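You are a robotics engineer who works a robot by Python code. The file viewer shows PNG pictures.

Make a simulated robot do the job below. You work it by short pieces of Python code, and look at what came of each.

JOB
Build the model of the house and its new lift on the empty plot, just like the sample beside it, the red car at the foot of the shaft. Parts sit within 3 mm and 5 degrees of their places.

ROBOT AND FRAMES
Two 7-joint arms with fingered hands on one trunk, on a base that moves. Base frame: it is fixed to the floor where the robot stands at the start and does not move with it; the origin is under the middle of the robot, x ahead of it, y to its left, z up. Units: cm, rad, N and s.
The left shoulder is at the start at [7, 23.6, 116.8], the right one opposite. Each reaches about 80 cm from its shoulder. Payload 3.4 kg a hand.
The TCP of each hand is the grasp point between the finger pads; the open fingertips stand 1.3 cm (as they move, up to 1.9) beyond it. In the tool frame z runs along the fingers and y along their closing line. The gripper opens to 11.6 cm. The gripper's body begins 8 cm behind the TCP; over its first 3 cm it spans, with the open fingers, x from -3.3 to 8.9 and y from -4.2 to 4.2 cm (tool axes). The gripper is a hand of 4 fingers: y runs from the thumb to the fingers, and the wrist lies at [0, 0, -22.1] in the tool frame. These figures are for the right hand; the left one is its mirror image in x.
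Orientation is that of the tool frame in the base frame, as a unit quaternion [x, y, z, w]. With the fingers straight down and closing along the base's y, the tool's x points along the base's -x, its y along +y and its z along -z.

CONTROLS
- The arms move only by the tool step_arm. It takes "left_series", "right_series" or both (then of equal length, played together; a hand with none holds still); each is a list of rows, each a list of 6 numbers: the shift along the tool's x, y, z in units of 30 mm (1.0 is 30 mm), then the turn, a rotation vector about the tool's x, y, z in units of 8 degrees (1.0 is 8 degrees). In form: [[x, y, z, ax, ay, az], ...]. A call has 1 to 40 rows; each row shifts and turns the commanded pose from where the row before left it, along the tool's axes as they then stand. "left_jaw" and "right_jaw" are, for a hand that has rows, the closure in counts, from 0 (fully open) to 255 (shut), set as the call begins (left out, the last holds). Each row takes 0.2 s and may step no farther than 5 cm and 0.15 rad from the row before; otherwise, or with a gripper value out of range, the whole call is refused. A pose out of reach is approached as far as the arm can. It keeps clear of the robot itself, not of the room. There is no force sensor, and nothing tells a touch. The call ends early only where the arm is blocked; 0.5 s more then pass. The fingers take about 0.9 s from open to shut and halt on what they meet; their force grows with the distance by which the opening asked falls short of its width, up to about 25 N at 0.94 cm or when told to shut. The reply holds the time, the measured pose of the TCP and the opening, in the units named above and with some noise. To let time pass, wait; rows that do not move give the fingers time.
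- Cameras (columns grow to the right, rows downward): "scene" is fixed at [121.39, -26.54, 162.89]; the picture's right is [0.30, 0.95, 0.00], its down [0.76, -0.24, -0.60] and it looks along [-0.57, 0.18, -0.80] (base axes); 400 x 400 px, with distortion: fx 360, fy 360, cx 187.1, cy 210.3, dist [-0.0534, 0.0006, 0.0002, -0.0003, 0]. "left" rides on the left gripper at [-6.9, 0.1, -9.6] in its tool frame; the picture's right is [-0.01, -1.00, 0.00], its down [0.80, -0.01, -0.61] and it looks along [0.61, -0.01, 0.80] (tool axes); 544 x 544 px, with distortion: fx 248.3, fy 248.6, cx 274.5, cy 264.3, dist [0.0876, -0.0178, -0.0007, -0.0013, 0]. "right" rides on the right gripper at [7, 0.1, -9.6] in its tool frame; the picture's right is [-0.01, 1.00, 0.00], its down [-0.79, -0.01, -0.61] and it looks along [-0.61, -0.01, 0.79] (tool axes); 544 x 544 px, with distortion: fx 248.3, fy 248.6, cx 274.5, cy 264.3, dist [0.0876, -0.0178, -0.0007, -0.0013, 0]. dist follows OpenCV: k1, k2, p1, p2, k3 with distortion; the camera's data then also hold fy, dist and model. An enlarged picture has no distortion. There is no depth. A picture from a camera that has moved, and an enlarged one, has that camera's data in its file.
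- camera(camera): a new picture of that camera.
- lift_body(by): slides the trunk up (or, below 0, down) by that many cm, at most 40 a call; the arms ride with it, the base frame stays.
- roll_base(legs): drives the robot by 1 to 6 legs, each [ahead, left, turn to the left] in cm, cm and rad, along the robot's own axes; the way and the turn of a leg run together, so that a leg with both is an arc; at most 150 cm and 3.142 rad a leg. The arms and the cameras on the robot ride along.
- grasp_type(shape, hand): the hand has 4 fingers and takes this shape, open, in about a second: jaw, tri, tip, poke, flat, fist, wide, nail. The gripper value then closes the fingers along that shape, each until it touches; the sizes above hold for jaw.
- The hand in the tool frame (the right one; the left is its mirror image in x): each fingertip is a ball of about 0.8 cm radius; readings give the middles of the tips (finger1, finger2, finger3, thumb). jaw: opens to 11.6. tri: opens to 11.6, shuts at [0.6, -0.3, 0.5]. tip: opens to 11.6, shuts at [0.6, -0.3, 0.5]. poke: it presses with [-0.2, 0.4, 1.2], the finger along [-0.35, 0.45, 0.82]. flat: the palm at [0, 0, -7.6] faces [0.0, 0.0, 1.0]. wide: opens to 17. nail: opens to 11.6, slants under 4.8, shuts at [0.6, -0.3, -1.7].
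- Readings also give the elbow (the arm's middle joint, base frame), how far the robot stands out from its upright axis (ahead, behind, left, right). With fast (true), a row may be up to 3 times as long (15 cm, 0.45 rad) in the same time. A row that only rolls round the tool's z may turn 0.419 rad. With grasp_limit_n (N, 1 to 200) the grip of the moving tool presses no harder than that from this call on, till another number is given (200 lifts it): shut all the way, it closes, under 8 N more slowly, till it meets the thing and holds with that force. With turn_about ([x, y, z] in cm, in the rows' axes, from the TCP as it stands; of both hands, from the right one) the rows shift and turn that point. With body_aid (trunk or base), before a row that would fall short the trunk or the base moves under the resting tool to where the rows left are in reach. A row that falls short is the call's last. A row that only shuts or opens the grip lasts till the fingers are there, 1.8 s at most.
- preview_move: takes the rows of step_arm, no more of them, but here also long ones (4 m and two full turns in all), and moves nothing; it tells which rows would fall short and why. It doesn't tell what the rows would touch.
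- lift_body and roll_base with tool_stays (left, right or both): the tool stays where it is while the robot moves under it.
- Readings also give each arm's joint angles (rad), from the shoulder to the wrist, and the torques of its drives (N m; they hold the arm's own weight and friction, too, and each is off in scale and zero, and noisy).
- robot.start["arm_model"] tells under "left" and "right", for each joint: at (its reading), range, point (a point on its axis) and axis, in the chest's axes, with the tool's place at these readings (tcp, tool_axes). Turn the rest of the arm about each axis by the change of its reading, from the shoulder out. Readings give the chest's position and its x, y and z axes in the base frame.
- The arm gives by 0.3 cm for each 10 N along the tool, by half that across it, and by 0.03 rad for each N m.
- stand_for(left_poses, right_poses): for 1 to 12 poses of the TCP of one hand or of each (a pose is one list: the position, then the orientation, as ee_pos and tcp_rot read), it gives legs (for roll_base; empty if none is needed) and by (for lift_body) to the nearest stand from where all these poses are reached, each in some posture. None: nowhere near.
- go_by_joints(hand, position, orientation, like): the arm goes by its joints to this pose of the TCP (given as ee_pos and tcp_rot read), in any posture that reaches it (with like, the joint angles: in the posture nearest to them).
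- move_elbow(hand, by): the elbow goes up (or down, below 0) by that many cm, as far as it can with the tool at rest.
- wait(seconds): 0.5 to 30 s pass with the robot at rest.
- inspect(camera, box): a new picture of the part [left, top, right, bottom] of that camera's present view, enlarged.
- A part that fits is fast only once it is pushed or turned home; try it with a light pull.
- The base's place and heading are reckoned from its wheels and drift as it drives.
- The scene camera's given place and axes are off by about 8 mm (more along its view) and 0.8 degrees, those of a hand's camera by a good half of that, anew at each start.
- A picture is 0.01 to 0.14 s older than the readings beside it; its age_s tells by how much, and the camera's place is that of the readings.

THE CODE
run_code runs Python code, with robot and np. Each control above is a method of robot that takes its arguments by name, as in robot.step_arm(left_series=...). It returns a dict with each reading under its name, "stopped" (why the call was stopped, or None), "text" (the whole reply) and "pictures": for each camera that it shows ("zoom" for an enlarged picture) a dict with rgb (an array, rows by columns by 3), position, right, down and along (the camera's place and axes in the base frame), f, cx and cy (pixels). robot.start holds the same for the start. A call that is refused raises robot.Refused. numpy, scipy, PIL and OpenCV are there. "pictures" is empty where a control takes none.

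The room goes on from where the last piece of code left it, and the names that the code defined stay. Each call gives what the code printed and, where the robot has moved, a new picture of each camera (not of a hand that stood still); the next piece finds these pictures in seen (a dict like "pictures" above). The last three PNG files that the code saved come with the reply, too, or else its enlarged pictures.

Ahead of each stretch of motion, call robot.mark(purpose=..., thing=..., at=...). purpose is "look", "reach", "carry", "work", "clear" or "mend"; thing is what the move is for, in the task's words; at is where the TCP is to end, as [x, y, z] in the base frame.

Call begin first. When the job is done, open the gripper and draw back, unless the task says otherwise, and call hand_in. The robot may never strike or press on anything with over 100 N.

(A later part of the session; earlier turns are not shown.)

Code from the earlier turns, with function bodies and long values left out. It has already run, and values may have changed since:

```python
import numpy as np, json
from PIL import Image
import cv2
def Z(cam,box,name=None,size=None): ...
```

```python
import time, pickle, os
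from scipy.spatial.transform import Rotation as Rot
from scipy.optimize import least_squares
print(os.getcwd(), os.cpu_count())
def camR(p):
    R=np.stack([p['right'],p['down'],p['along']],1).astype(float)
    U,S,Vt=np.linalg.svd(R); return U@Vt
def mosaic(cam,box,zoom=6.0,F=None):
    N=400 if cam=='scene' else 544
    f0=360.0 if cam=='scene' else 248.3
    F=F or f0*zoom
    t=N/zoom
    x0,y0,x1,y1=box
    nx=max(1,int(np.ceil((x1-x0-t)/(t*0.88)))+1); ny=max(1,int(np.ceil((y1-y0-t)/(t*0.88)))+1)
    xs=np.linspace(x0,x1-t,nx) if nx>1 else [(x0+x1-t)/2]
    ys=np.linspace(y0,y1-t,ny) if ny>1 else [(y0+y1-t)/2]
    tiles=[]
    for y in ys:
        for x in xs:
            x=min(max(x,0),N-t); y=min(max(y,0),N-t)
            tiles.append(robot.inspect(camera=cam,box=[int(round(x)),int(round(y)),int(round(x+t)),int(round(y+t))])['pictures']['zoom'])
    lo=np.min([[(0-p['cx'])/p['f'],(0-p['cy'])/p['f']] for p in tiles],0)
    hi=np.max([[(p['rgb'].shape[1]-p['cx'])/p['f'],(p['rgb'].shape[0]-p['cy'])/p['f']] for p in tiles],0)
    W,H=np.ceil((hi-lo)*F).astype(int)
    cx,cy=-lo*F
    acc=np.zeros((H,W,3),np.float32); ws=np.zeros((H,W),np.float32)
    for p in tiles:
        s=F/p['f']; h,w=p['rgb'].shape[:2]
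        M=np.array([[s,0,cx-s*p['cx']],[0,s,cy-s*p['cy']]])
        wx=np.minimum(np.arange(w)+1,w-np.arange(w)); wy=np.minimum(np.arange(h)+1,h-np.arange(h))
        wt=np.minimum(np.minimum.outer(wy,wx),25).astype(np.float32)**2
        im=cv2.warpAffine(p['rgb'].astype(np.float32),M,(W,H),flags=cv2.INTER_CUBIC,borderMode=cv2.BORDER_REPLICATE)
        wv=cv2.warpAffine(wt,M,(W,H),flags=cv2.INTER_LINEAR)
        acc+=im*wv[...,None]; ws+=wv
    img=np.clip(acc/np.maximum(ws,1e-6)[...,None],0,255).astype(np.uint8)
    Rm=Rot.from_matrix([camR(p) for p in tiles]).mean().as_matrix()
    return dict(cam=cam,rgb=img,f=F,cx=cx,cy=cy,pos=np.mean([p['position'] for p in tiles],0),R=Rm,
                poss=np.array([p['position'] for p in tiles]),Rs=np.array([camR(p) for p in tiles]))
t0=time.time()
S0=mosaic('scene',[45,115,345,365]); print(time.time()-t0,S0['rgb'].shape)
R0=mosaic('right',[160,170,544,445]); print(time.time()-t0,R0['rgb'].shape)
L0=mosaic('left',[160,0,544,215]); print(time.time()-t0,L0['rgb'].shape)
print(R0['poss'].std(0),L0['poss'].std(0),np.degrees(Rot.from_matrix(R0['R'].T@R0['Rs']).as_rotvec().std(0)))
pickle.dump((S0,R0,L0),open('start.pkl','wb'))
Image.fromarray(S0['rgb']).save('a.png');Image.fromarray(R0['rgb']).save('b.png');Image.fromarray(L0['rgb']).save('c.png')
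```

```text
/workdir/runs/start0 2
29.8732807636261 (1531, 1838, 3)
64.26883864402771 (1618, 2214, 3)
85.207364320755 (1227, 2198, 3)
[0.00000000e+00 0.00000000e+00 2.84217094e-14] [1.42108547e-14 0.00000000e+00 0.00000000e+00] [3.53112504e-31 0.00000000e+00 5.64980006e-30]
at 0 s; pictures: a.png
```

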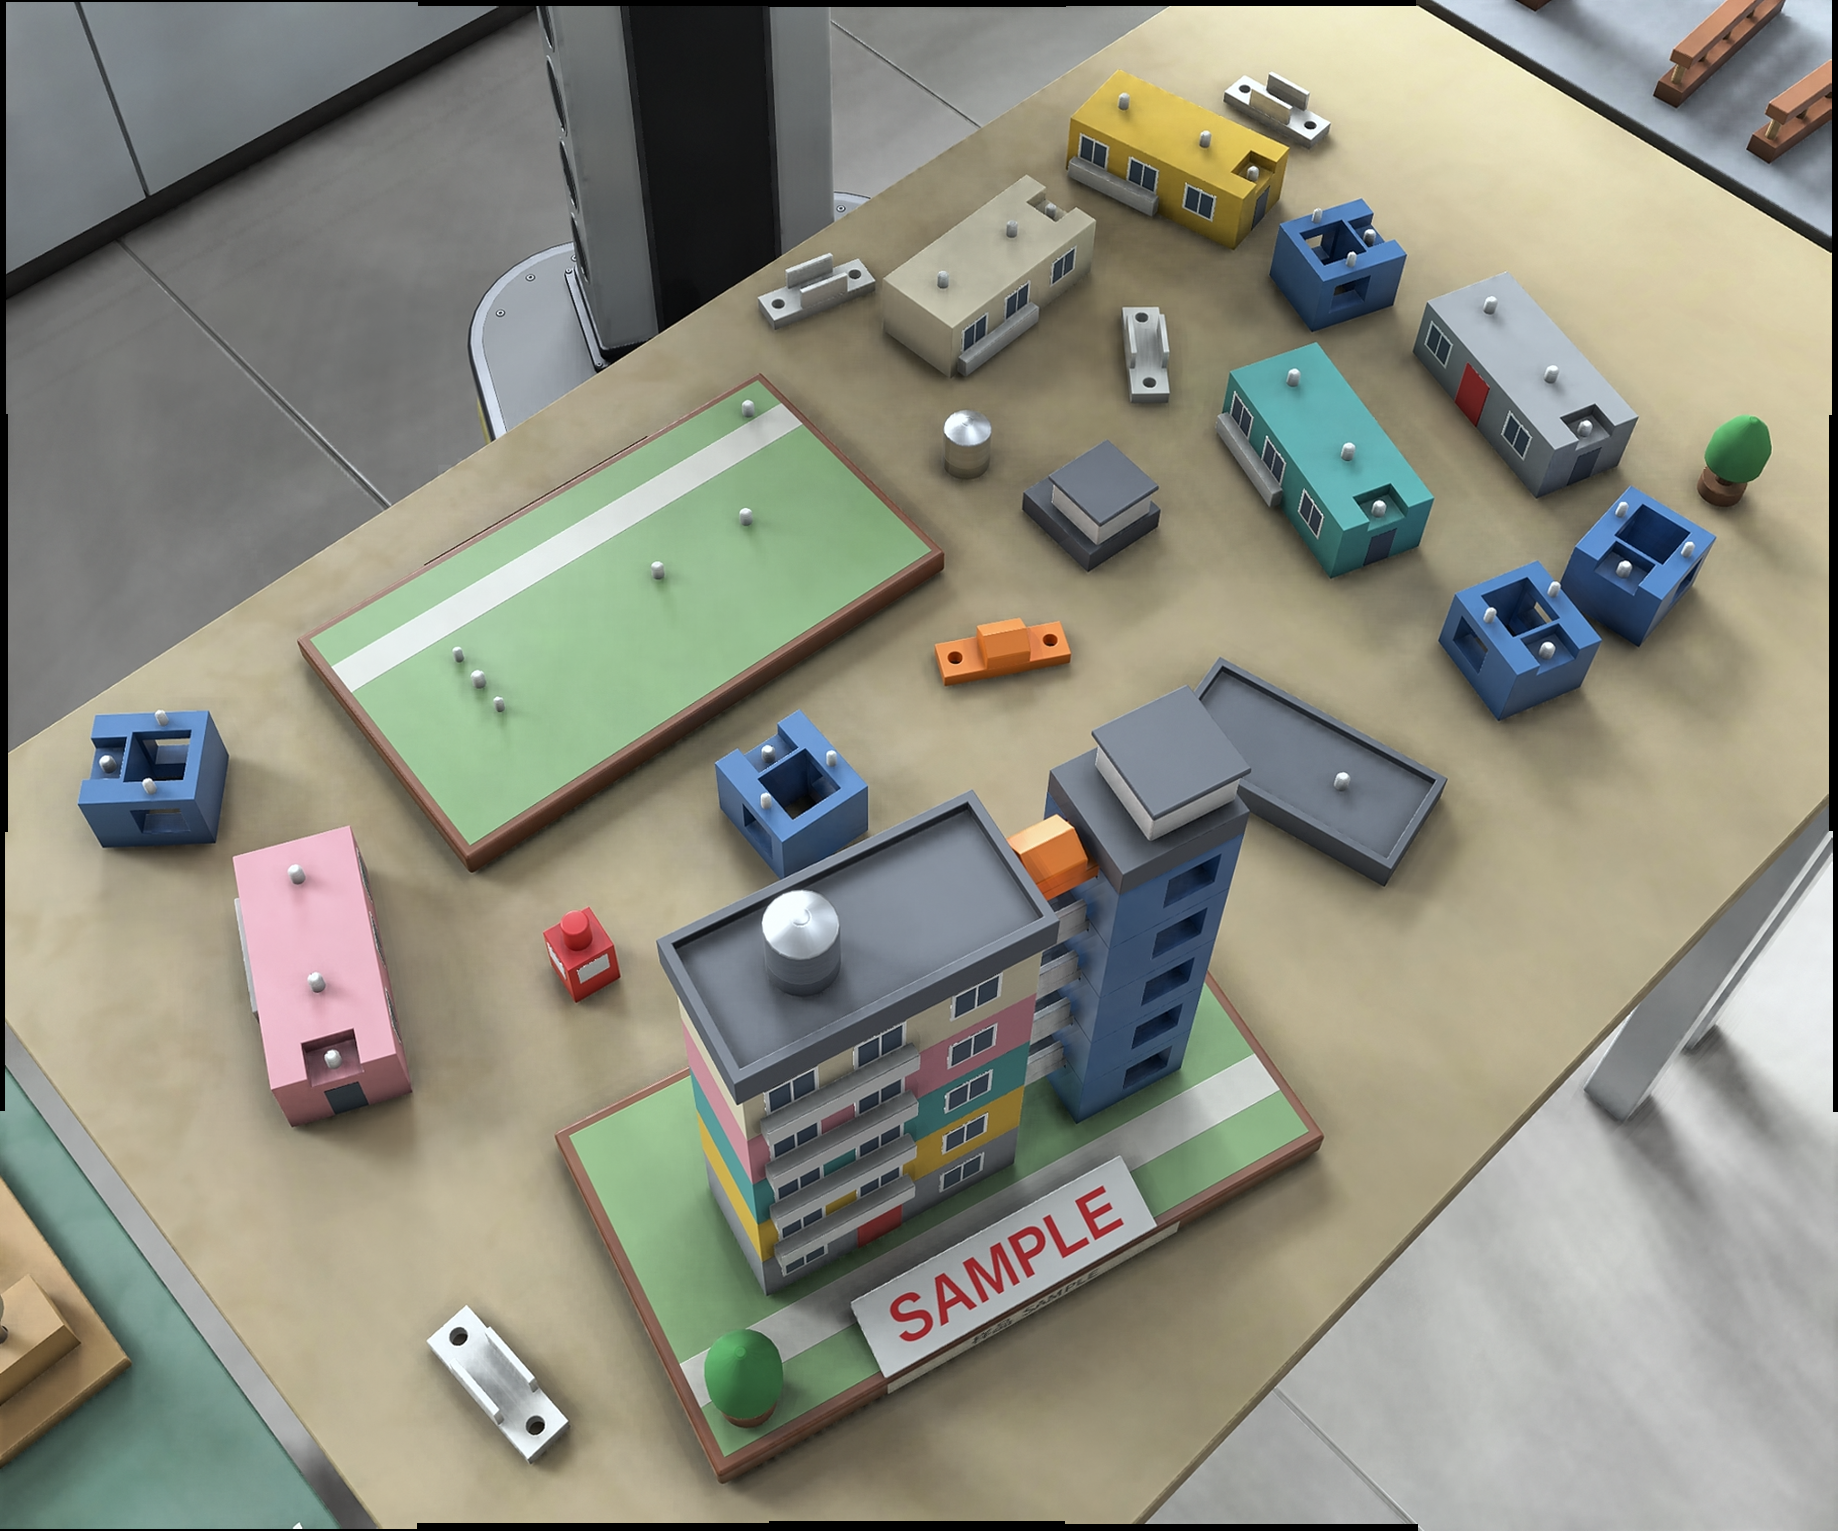

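View /workdir/runs/start0/b.png

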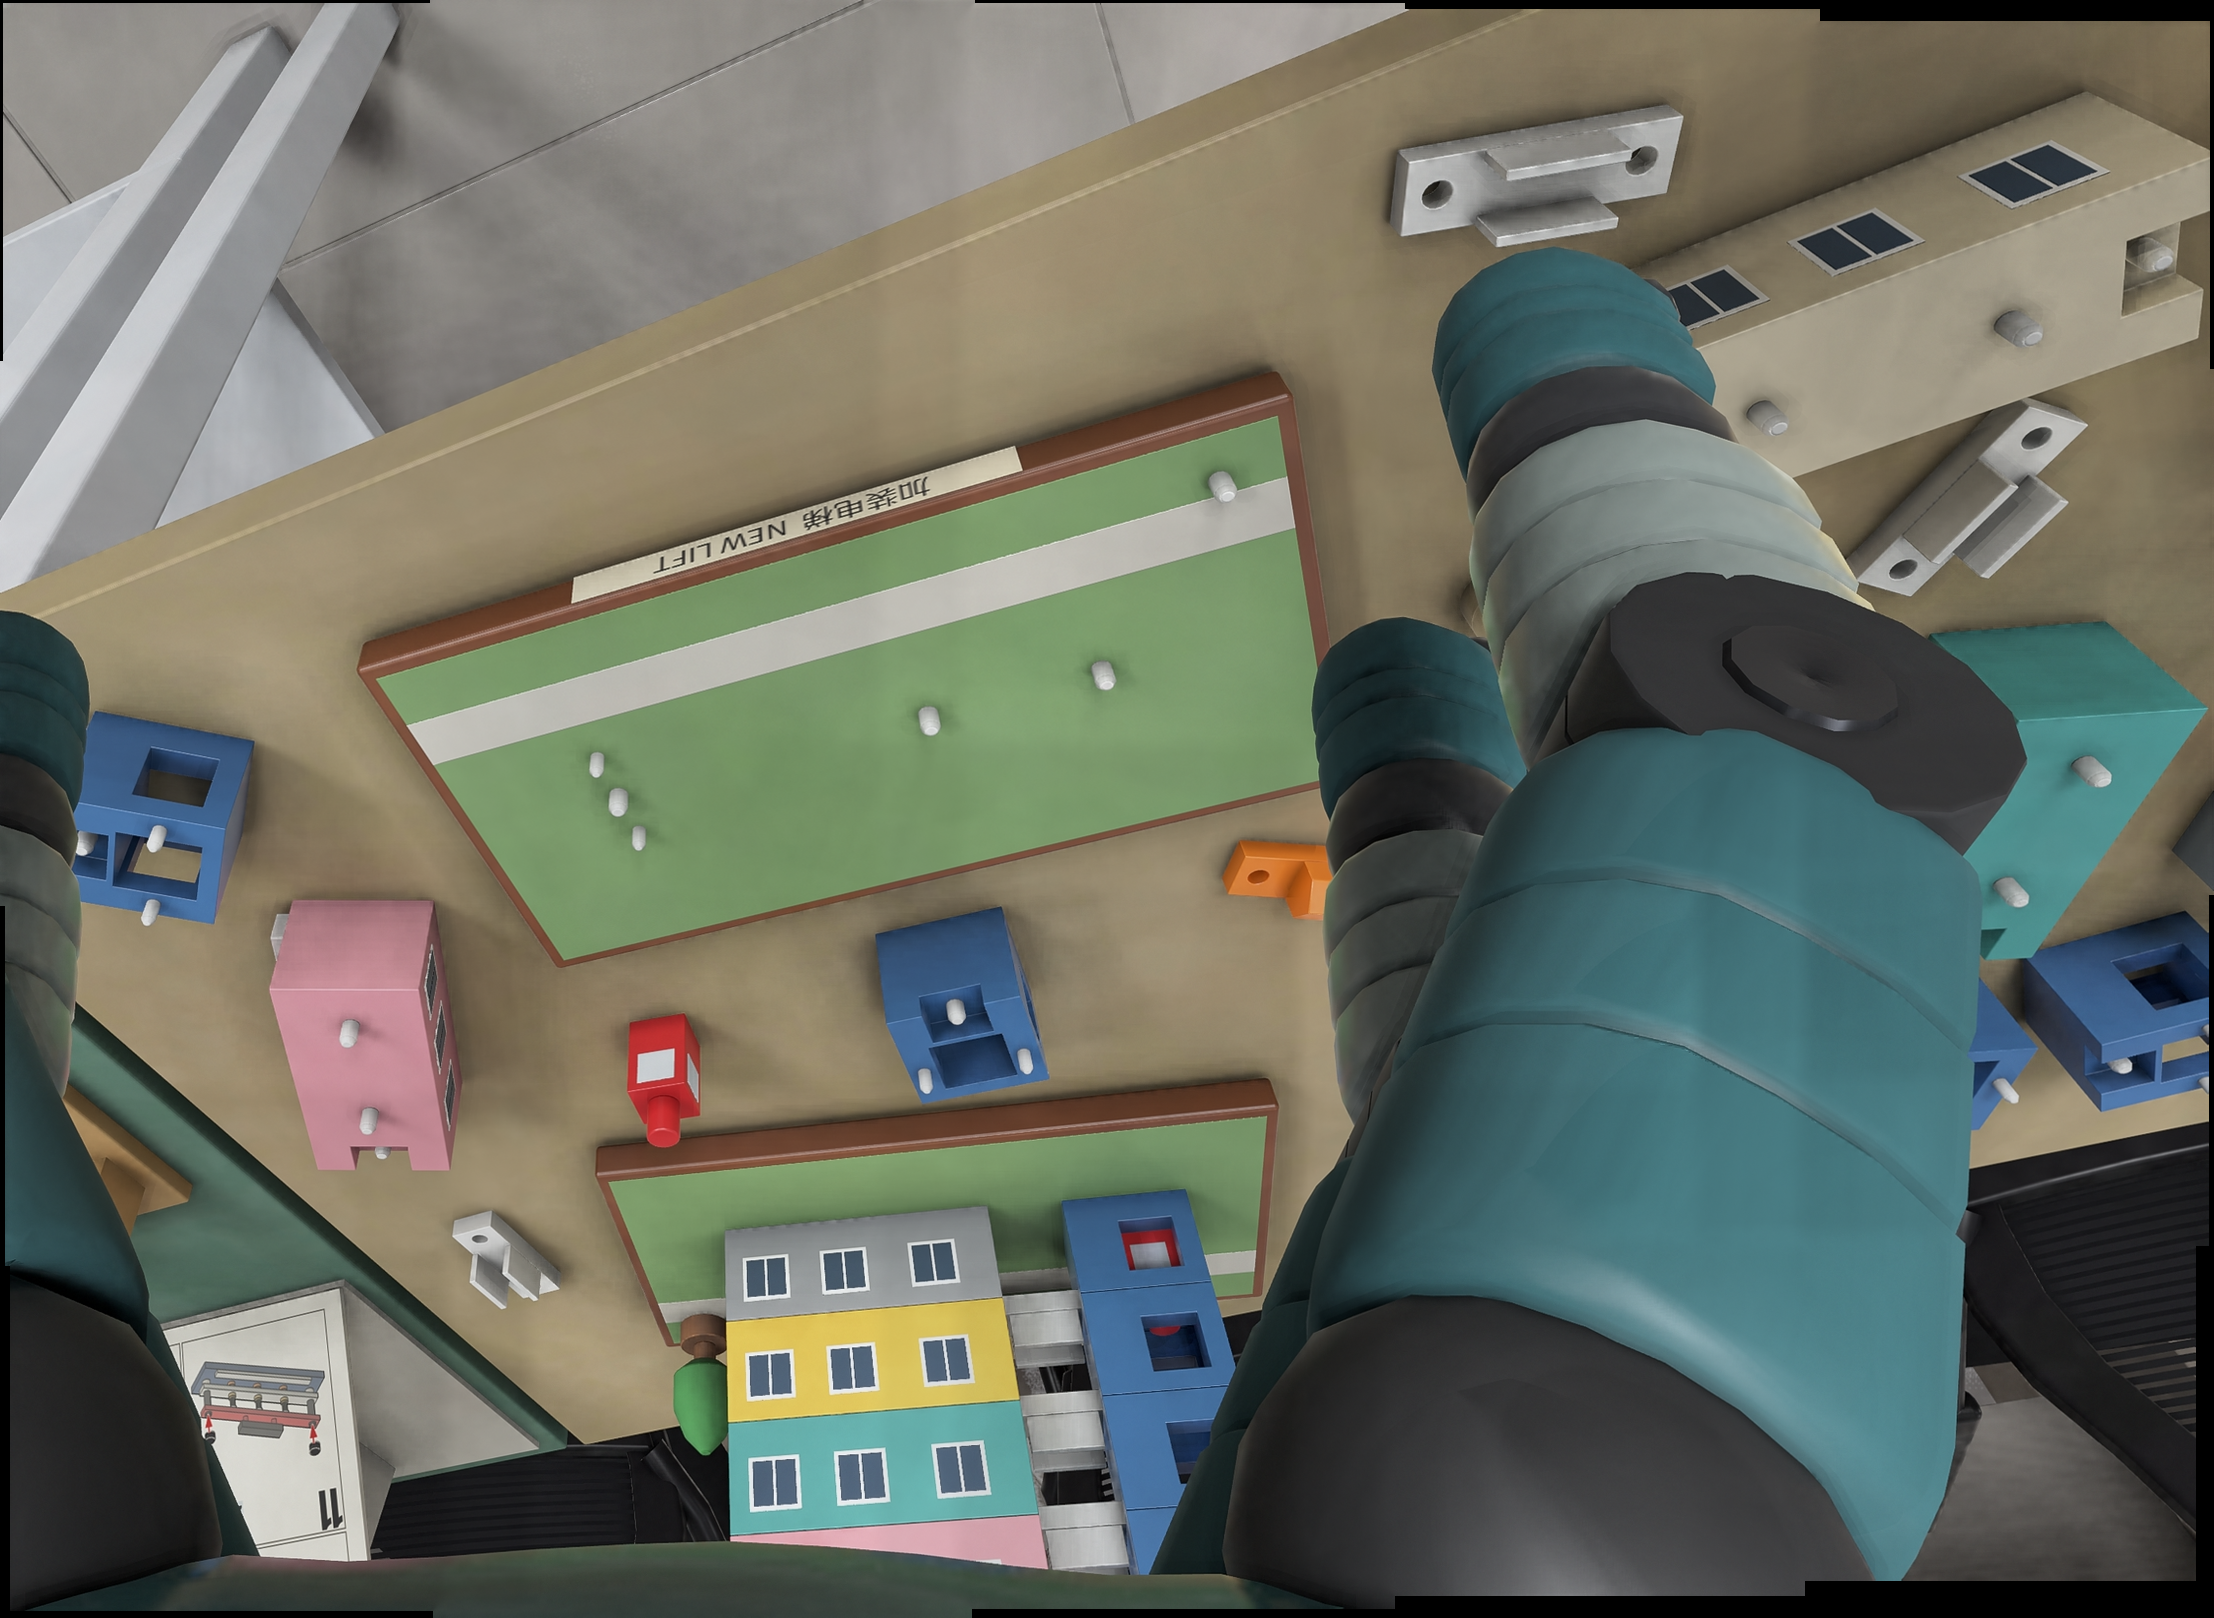

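View /workdir/runs/start0/c.png

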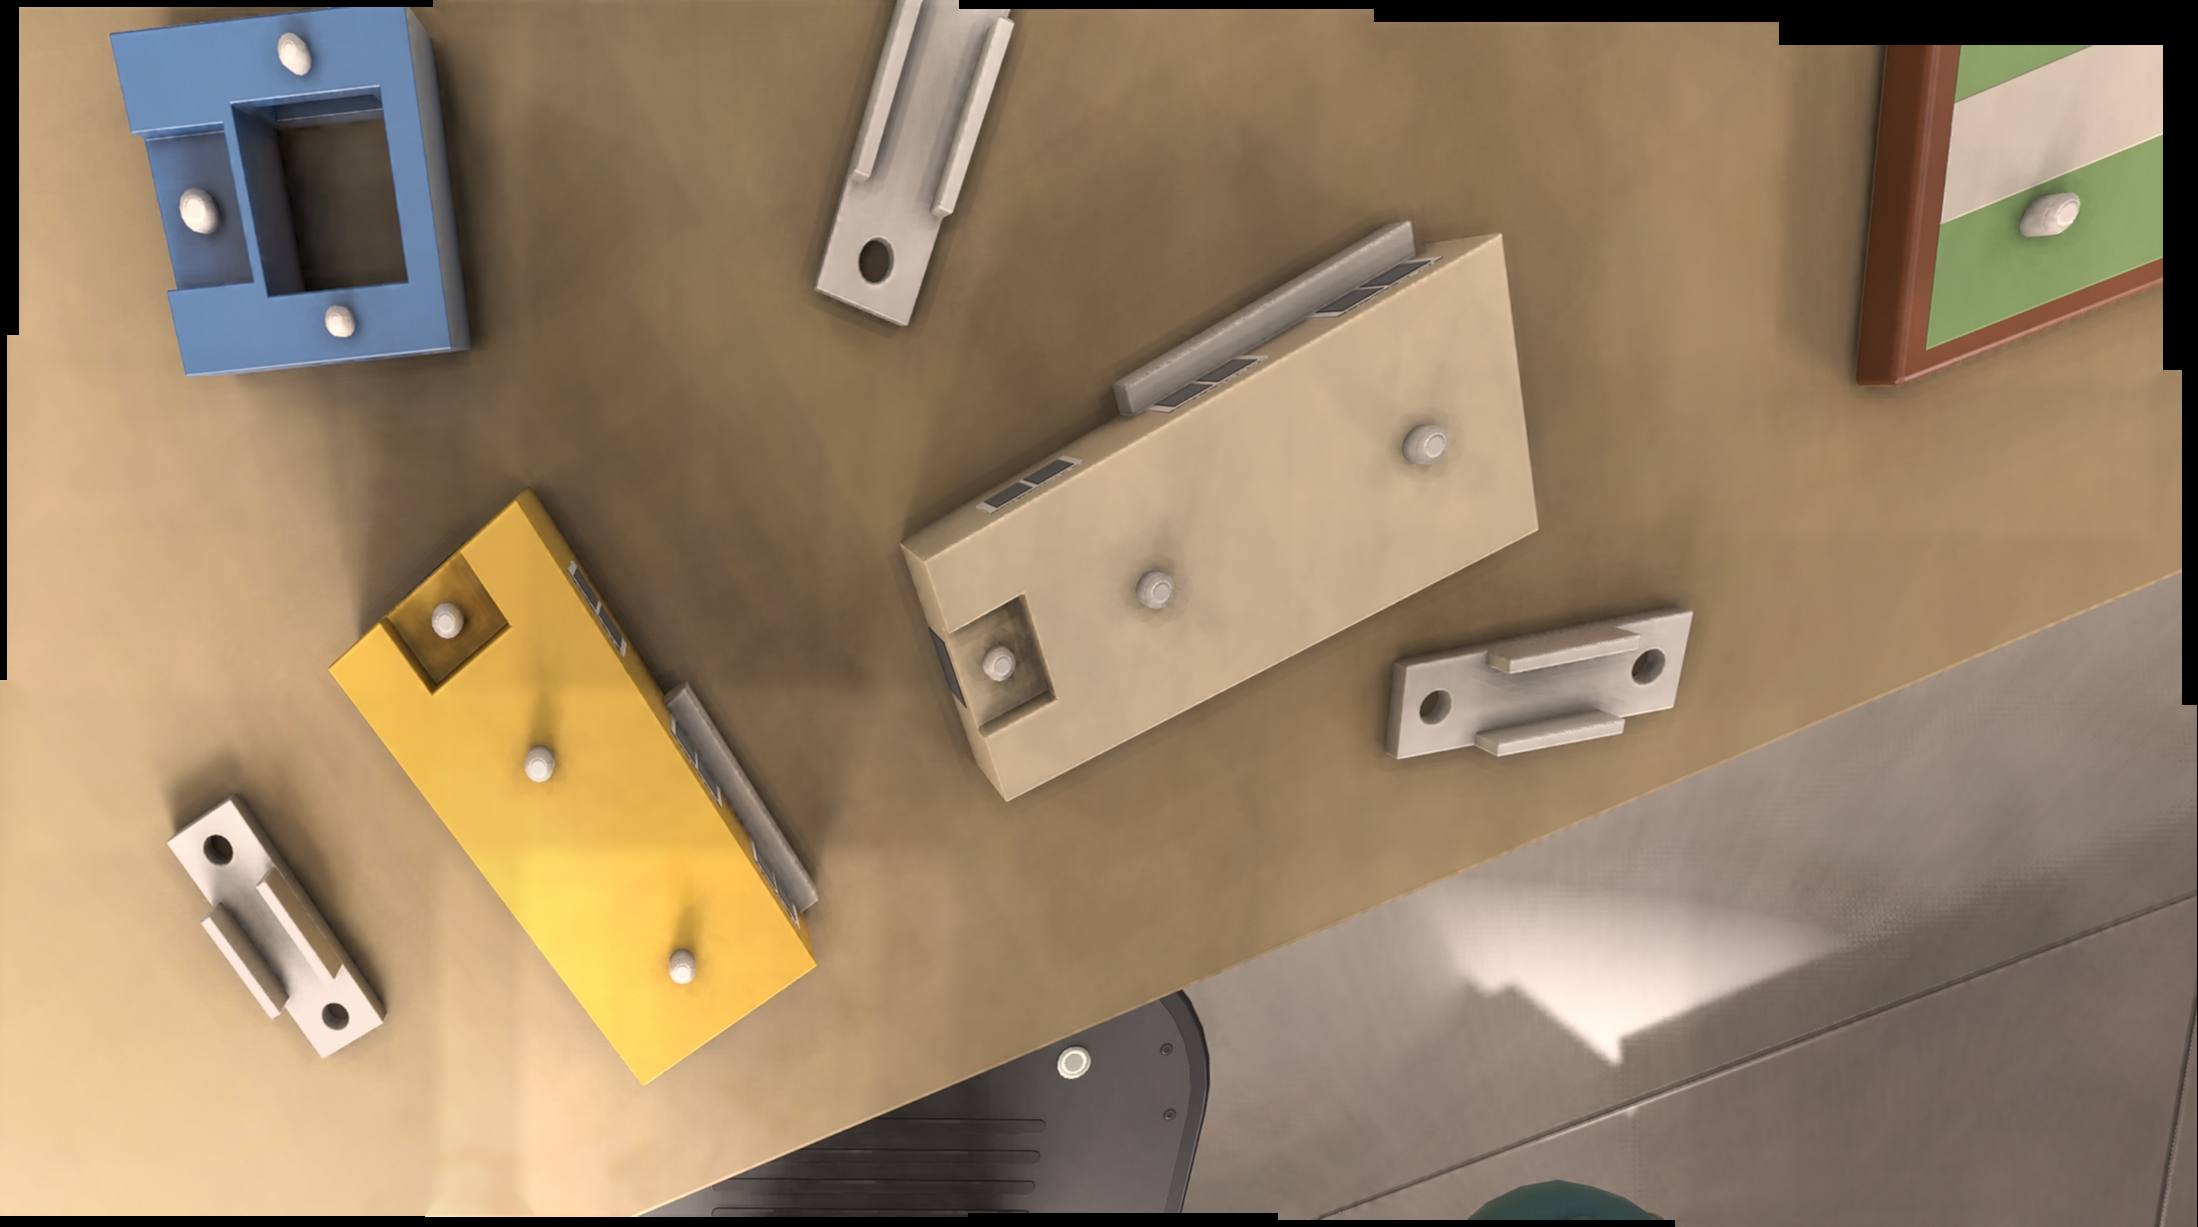

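```python
def Rz(a): c,s=np.cos(a),np.sin(a); return np.array([[c,-s,0],[s,c,0],[0,0,1.]])
def rv(w): return Rot.from_rotvec(w).as_matrix()
CAL={'scene':np.zeros(6),'right':np.zeros(6),'left':np.zeros(6)}
def campose(V,cal=None):
    c=CAL[V['cam']] if cal is None else cal
    return V['pos']+V['R']@c[:3], V['R']@rv(c[3:])
def proj(V,P,cal=None):
    p,R=campose(V,cal); q=(np.atleast_2d(P)-p)@R
    return np.stack([V['f']*q[:,0]/q[:,2]+V['cx'],V['f']*q[:,1]/q[:,2]+V['cy']],1)
def ray(V,uv,cal=None):
    p,R=campose(V,cal); d=R@np.array([(uv[0]-V['cx'])/V['f'],(uv[1]-V['cy'])/V['f'],1.]); return p,d/np.linalg.norm(d)
def onz(V,uv,z):
    p,d=ray(V,uv); return p+d*(z-p[2])/d[2]
def tri(obs):
    A=np.zeros((3,3));b=np.zeros(3)
    for V,uv in obs:
        p,d=ray(V,uv); M=np.eye(3)-np.outer(d,d); A+=M;b+=M@p
    X=np.linalg.solve(A,b); return X
np.set_printoptions(precision=3,suppress=True,linewidth=160)
st={'yellow':{'S':{(-1,1,1):(1119,70),(-1,-1,1):(1071,119),(1,-1,1):(1246,196),(1,1,1):(1289,148),(1,-1,0):(1236,246),(1,1,0):(1279,200)},
              'L':{(1,1,1):(329,668),(1,-1,1):(518,501),(-1,-1,1):(816,965),(-1,1,1):(643,1085)}},
    'beige':{'S':{(-1,1,1):(884,281),(-1,-1,1):(953,328),(1,-1,1):(1095,218),(1,1,1):(1028,175),(-1,-1,0):(950,375),(-1,1,0):(884,331)},
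             'L':{(1,-1,1):(924,561),(1,1,1):(1007,801),(-1,1,1):(1538,529),(-1,-1,1):(1501,234),(1,-1,0):(901,545)},'R':{(1,1,0):(2086,92)}},
    'teal':{'S':{(-1,-1,1):(1231,372),(-1,1,1):(1317,343),(1,1,1):(1434,497),(1,-1,1):(1345,529),(1,-1,0):(1331,577),(1,1,0):(1418,545)},
            'R':{(-1,1,1):(2206,709),(-1,1,0):(2106,622),(-1,-1,0):(1932,634)}},
    'grey':{'S':{(-1,-1,1):(1427,302),(-1,1,1):(1507,272),(1,1,1):(1638,417),(1,-1,1):(1554,448),(1,-1,0):(1538,497),(1,1,0):(1619,466),(-1,-1,0):(1413,351)}},
    'pink':{'S':{(-1,-1,1):(233,857),(-1,1,1):(350,826),(1,1,1):(396,1055),(1,-1,1):(271,1090),(1,-1,0):(292,1126),(1,1,0):(412,1091)},
            'R':{(-1,-1,1):(271,990),(-1,1,1):(419,989),(1,1,1):(449,1170),(1,-1,1):(318,1170),(-1,-1,0):(293,901),(-1,1,0):(433,901)}},
    'shA':{'S':{(-1,1,1):(94,714),(1,1,1):(209,711),(1,-1,1):(195,800),(-1,-1,1):(79,803),(-1,-1,0):(103,847),(1,-1,0):(215,843)},
           'R':{(1,1,0):(254,742),(-1,1,0):(96,712),(1,1,1):(226,828),(1,-1,1):(214,923)}},
    'shB':{'S':{(-1,-1,1):(715,762),(-1,1,1):(799,711),(1,1,1):(868,786),(1,-1,1):(783,838)},
           'R':{(-1,-1,0):(876,935),(-1,1,0):(1001,908),(1,1,1):(1048,1079),(1,-1,1):(922,1103),(-1,-1,1):(886,1023)}},
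    'shC':{'S':{(1,-1,1):(1280,226),(-1,-1,1):(1363,199),(-1,1,1):(1407,257),(1,1,1):(1323,284),(1,1,0):(1312,331),(-1,1,0):(1394,304),(1,-1,0):(1270,273)},
           'L':{(-1,1,1):(110,34),(-1,-1,1):(186,375),(1,-1,1):(451,349),(1,-1,0):(470,349)}},
    'shD':{'S':{(1,1,1):(1455,592),(1,-1,1):(1538,561),(-1,-1,1):(1602,640),(-1,1,1):(1518,674),(-1,1,0):(1500,719),(1,1,0):(1439,640),(-1,-1,0):(1581,686)}},
    'shE':{'S':{(1,1,1):(1631,486),(1,-1,1):(1716,537),(-1,-1,1):(1660,598),(-1,1,1):(1576,547),(-1,-1,0):(1638,645)},'R':{(1,1,0):(2186,912),(-1,1,0):(2024,958),(-1,-1,1):(2102,1110)}},
    'plot':{'S':{(-1,-1,1):(759,382),(-1,1,1):(930,549),(1,1,1):(473,846),(1,-1,1):(310,639)},'R':{(-1,-1,1):(1277,416),(1,-1,1):(376,679),(1,1,1):(564,960)},'L':{(-1,-1,1):(1926,349)}},
    'splot':{'S':{(-1,1,1):(569,1136),(-1,-1,1):(726,1457),(1,-1,1):(1310,1133)},'R':{(-1,1,1):(608,1182),(1,1,1):(1266,1117),(1,-1,1):(1255,1294)}}}
VV={'S':S0,'R':R0,'L':L0}
print(tri([(S0,(233,857)),(R0,(271,990))]),tri([(S0,(1119,70)),(L0,(643,1085))]),tri([(S0,(759,382)),(R0,(1277,416)),(L0,(1926,349))]))
zt=tri([(S0,(759,382)),(R0,(1277,416)),(L0,(1926,349))])[2]-1.2
names=list(st)
def kind(n): return 1 if n.startswith('sh') else 2 if 'plot' in n else 0
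x0=[zt,11,5,3.6,5,5,3.6,28,15,1.2]+[0]*18
for n in names:
    o=st[n]['S']; P={k:onz(S0,v,zt+(3.6 if kind(n)<2 else 1.2)*k[2]) for k,v in o.items()}
    A=np.array([[k[0],k[1],1] for k in P]); sol=np.linalg.lstsq(A,np.array(list(P.values()))[:,:2],rcond=None)[0]
    x0+=[sol[2,0],sol[2,1],np.arctan2(sol[0,1],sol[0,0])]
    if np.cross(sol[0],sol[1])<0: print('mirror',n)
def res(x,show=False):
    cal={'S':x[10:16],'R':x[16:22],'L':x[22:28]}; r=[]
    for i,n in enumerate(names):
        d=x[1+3*kind(n):4+3*kind(n)]; px,py,a=x[28+3*i:31+3*i]
        for c,o in st[n].items():
            K=np.array(list(o.keys()))*d*[.5,.5,1]; P=K@Rz(a).T+[px,py,x[0]]
            e=proj(VV[c],P,cal[c])-np.array(list(o.values())); r+=list(e.ravel())
            if show: print(n,c,np.abs(e).max().round(1),end='; ')
    r+=list(cal['S']/[.5,.5,1,.008,.008,.008])+list(cal['R']/[.25,.25,.4,.005,.005,.005])+list(cal['L']/[.25,.25,.4,.005,.005,.005])
    return np.array(r)
s=least_squares(res,x0,loss='soft_l1'); x=s.x; res(x,True)
print('\n',x[:10]); print(x[10:28].reshape(3,6))
for i,n in enumerate(names): print(n,x[28+3*i:30+3*i],np.degrees(x[30+3*i]).round(1))
```

```text
[ 70.571 -38.459  84.154] [35.604 14.878 84.608] [49.852 -9.953 82.195]
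yellow S 3.6; yellow L 2.3; beige S 2.4; beige L 1.4; beige R 0.2; teal S 1.0; teal R 1.3; grey S 1.5; pink S 1.4; pink R 1.1; shA S 2.1; shA R 0.4; shB S 3.7; shB R 0.6; shC S 2.3; shC L 0.8; shD S 1.2; shE S 1.4; shE R 2.0; plot S 2.6; plot R 0.4; plot L 0.1; splot S 2.3; splot R 2.2; 
 [80.593 10.747  4.841  3.636  4.881  4.469  3.619 25.555 13.742  1.506]
[[-0.139 -0.133  0.17  -0.004 -0.001  0.004]
 [ 0.04  -0.137 -0.428 -0.    -0.    -0.012]
 [ 0.021 -0.26  -0.342 -0.001  0.006  0.001]]
yellow [41.58  15.867] 36.1
beige [46.785  3.287] 117.6
teal [63.409 14.58 ] 5.8
grey [61.962 26.018] 7.6
pink [ 76.084 -36.107] 0.1
shA [ 64.608 -41.523] 74.9
shB [ 73.884 -15.346] 19.7
shC [51.638 20.779] -84.9
shD [75.987 18.466] -173.2
shE [73.811 25.628] 119.9
plot [ 60.916 -19.605] -69.2
splot [ 90.186 -14.139] 101.0
at 0 s; pictures: none, as the robot has not moved
```

```python
CAL={'scene':x[10:16].copy(),'right':x[16:22].copy(),'left':x[22:28].copy()}
ZT=x[0]
POSE={n:np.array([x[28+3*i],x[29+3*i],ZT,x[30+3*i]]) for i,n in enumerate(names)}
def loc(n,P): p=POSE[n]; return (np.array(P)-p[:3])@Rz(p[3])
def T(n,*obs): return loc(n,tri(obs))
def O(n,V,uv,h): return loc(n,onz(V,uv,ZT+h))
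print('beige pegs',T('beige',(S0,(943,274)),(L0,(1432,443)),(R0,(1777,424))),T('beige',(S0,(1012,223)),(L0,(1158,591)),(R0,(2030,334))),T('beige',(S0,(1050,205)),(L0,(999,664))))
print('notch',[O('beige',L0,u,3.63) for u in [(947,631),(1024,594),(1056,699),(980,735)]])
print('yellow pegs',T('yellow',(S0,(1124,95)),(L0,(682,968))),T('yellow',(S0,(1205,133)),(L0,(538,768))),T('yellow',(S0,(1253,168)),(L0,(445,622))))
print('shC pegs',T('shC',(S0,(1317,210)),(L0,(338,322))),T('shC',(S0,(1352,254)),(L0,(290,47))),T('shC',(S0,(1371,231)),(L0,(196,209))))
print('shC hole',[O('shC',L0,u,3.62) for u in [(231,102),(380,86),(408,283),(268,297)]])
print('shC notch',[O('shC',L0,u,3.62) for u in [(132,132),(223,123),(253,282),(168,291)]])
print('plot pegs',[T('plot',(S0,a),(R0,b)) for a,b in [((748,404),(1226,494)),((746,511),(1105,682)),((658,565),(930,728)),((457,650),(596,772)),((477,674),(618,809)),((498,700),(639,845))]])
print('plot outer',[O('plot',S0,u,1.45) for u in [(761,373),(944,553),(472,858),(297,641)]])
print('bridge1 corners',[tri(o) for o in [[(S0,(758,297)),(L0,(1674,707)),(R0,(1400,149))],[(S0,(774,319)),(L0,(1693,611)),(R0,(1402,236))],[(S0,(875,280)),(L0,(1406,663)),(R0,(1667,193))],[(S0,(858,258)),(L0,(1397,758)),(R0,(1684,116))]]])
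print('holes',tri([(S0,(778,303)),(L0,(1648,666)),(R0,(1437,194))]),tri([(S0,(855,274)),(L0,(1435,706)),(R0,(1641,160))]))
print('rail',[tri(o) for o in [[(L0,(1624,733)),(R0,(1507,174))],[(L0,(1498,755)),(R0,(1631,152))],[(L0,(1640,633)),(R0,(1498,247))]]])
print('car',[tri(o) for o in [[(S0,(576,924)),(R0,(664,1136))],[(S0,(543,931)),(R0,(627,1090))],[(S0,(590,908)),(R0,(686,1081))],[(S0,(614,944)),(R0,(700,1114))]]])
def crop(V,c,r,name,size=900):
    c=np.array(c,float); s=size/(2*r)
    M=np.array([[s,0,size/2-s*c[0]],[0,s,size/2-s*c[1]]])
    im=cv2.warpAffine(V['rgb'],M,(size,size),flags=cv2.INTER_CUBIC)
    if name: Image.fromarray(im).save(name)
    return im
ims=[crop(S0,(582,955),75,None,600),crop(S0,(1003,652),75,None,600),crop(S0,(1090,505),75,None,600),crop(S0,(968,443),75,None,600),crop(S0,(1735,460),75,None,600),crop(S0,(497,1383),100,None,600)]
Image.fromarray(np.vstack([np.hstack(ims[:3]),np.hstack(ims[3:])])).save('a.png')
```

```text
beige pegs [-3.527  0.01   4.341] [1.594 0.013 4.342] [ 4.624 -0.005  3.569]
notch [array([ 5.401, -1.119,  3.63 ]), array([ 3.824, -1.029,  3.63 ]), array([3.837, 1.033, 3.63 ]), array([5.451, 0.959, 3.63 ])]
yellow pegs [-3.481 -0.098  4.548] [ 1.532 -0.017  4.445] [ 4.594 -0.027  3.632]
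shC pegs [ 0.655 -1.748  4.409] [0.627 1.74  4.424] [-1.637 -0.002  3.615]
shC hole [array([-0.677,  1.283,  3.62 ]), array([1.851, 1.285, 3.62 ]), array([ 1.847, -1.271,  3.62 ]), array([-0.674, -1.269,  3.62 ])]
shC notch [array([-2.441,  1.046,  3.62 ]), array([-0.878,  1.038,  3.62 ]), array([-0.889, -1.045,  3.62 ]), array([-2.424, -1.05 ,  3.62 ])]
plot pegs [array([-11.104,  -5.436,   2.198]), array([-6.984, -0.064,  2.204]), array([-1.876, -0.037,  2.193]), array([ 7.977, -1.746,  2.175]), array([ 7.965, -0.055,  2.185]), array([7.974, 1.7  , 2.157])]
plot outer [array([-13.203,  -7.25 ,   1.45 ]), array([-13.134,   7.281,   1.45 ]), array([13.051,  7.387,  1.45 ]), array([13.274, -7.246,  1.45 ])]
bridge1 corners [array([43.471, -8.427, 81.055]), array([45.431, -7.979, 81.305]), array([44.346, -2.114, 81.281]), array([42.486, -2.483, 81.283])]
holes [44.377 -7.457 81.279] [43.545 -3.007 81.256]
rail [array([43.327, -6.695, 82.536]), array([42.84 , -4.111, 82.491]), array([45.169, -6.285, 82.468])]
car [array([ 78.331, -25.694,  84.705]), array([ 77.522, -27.037,  83.407]), array([ 77.04 , -24.941,  83.344]), array([ 78.985, -24.405,  83.415])]
at 0 s; pictures: a.png
```

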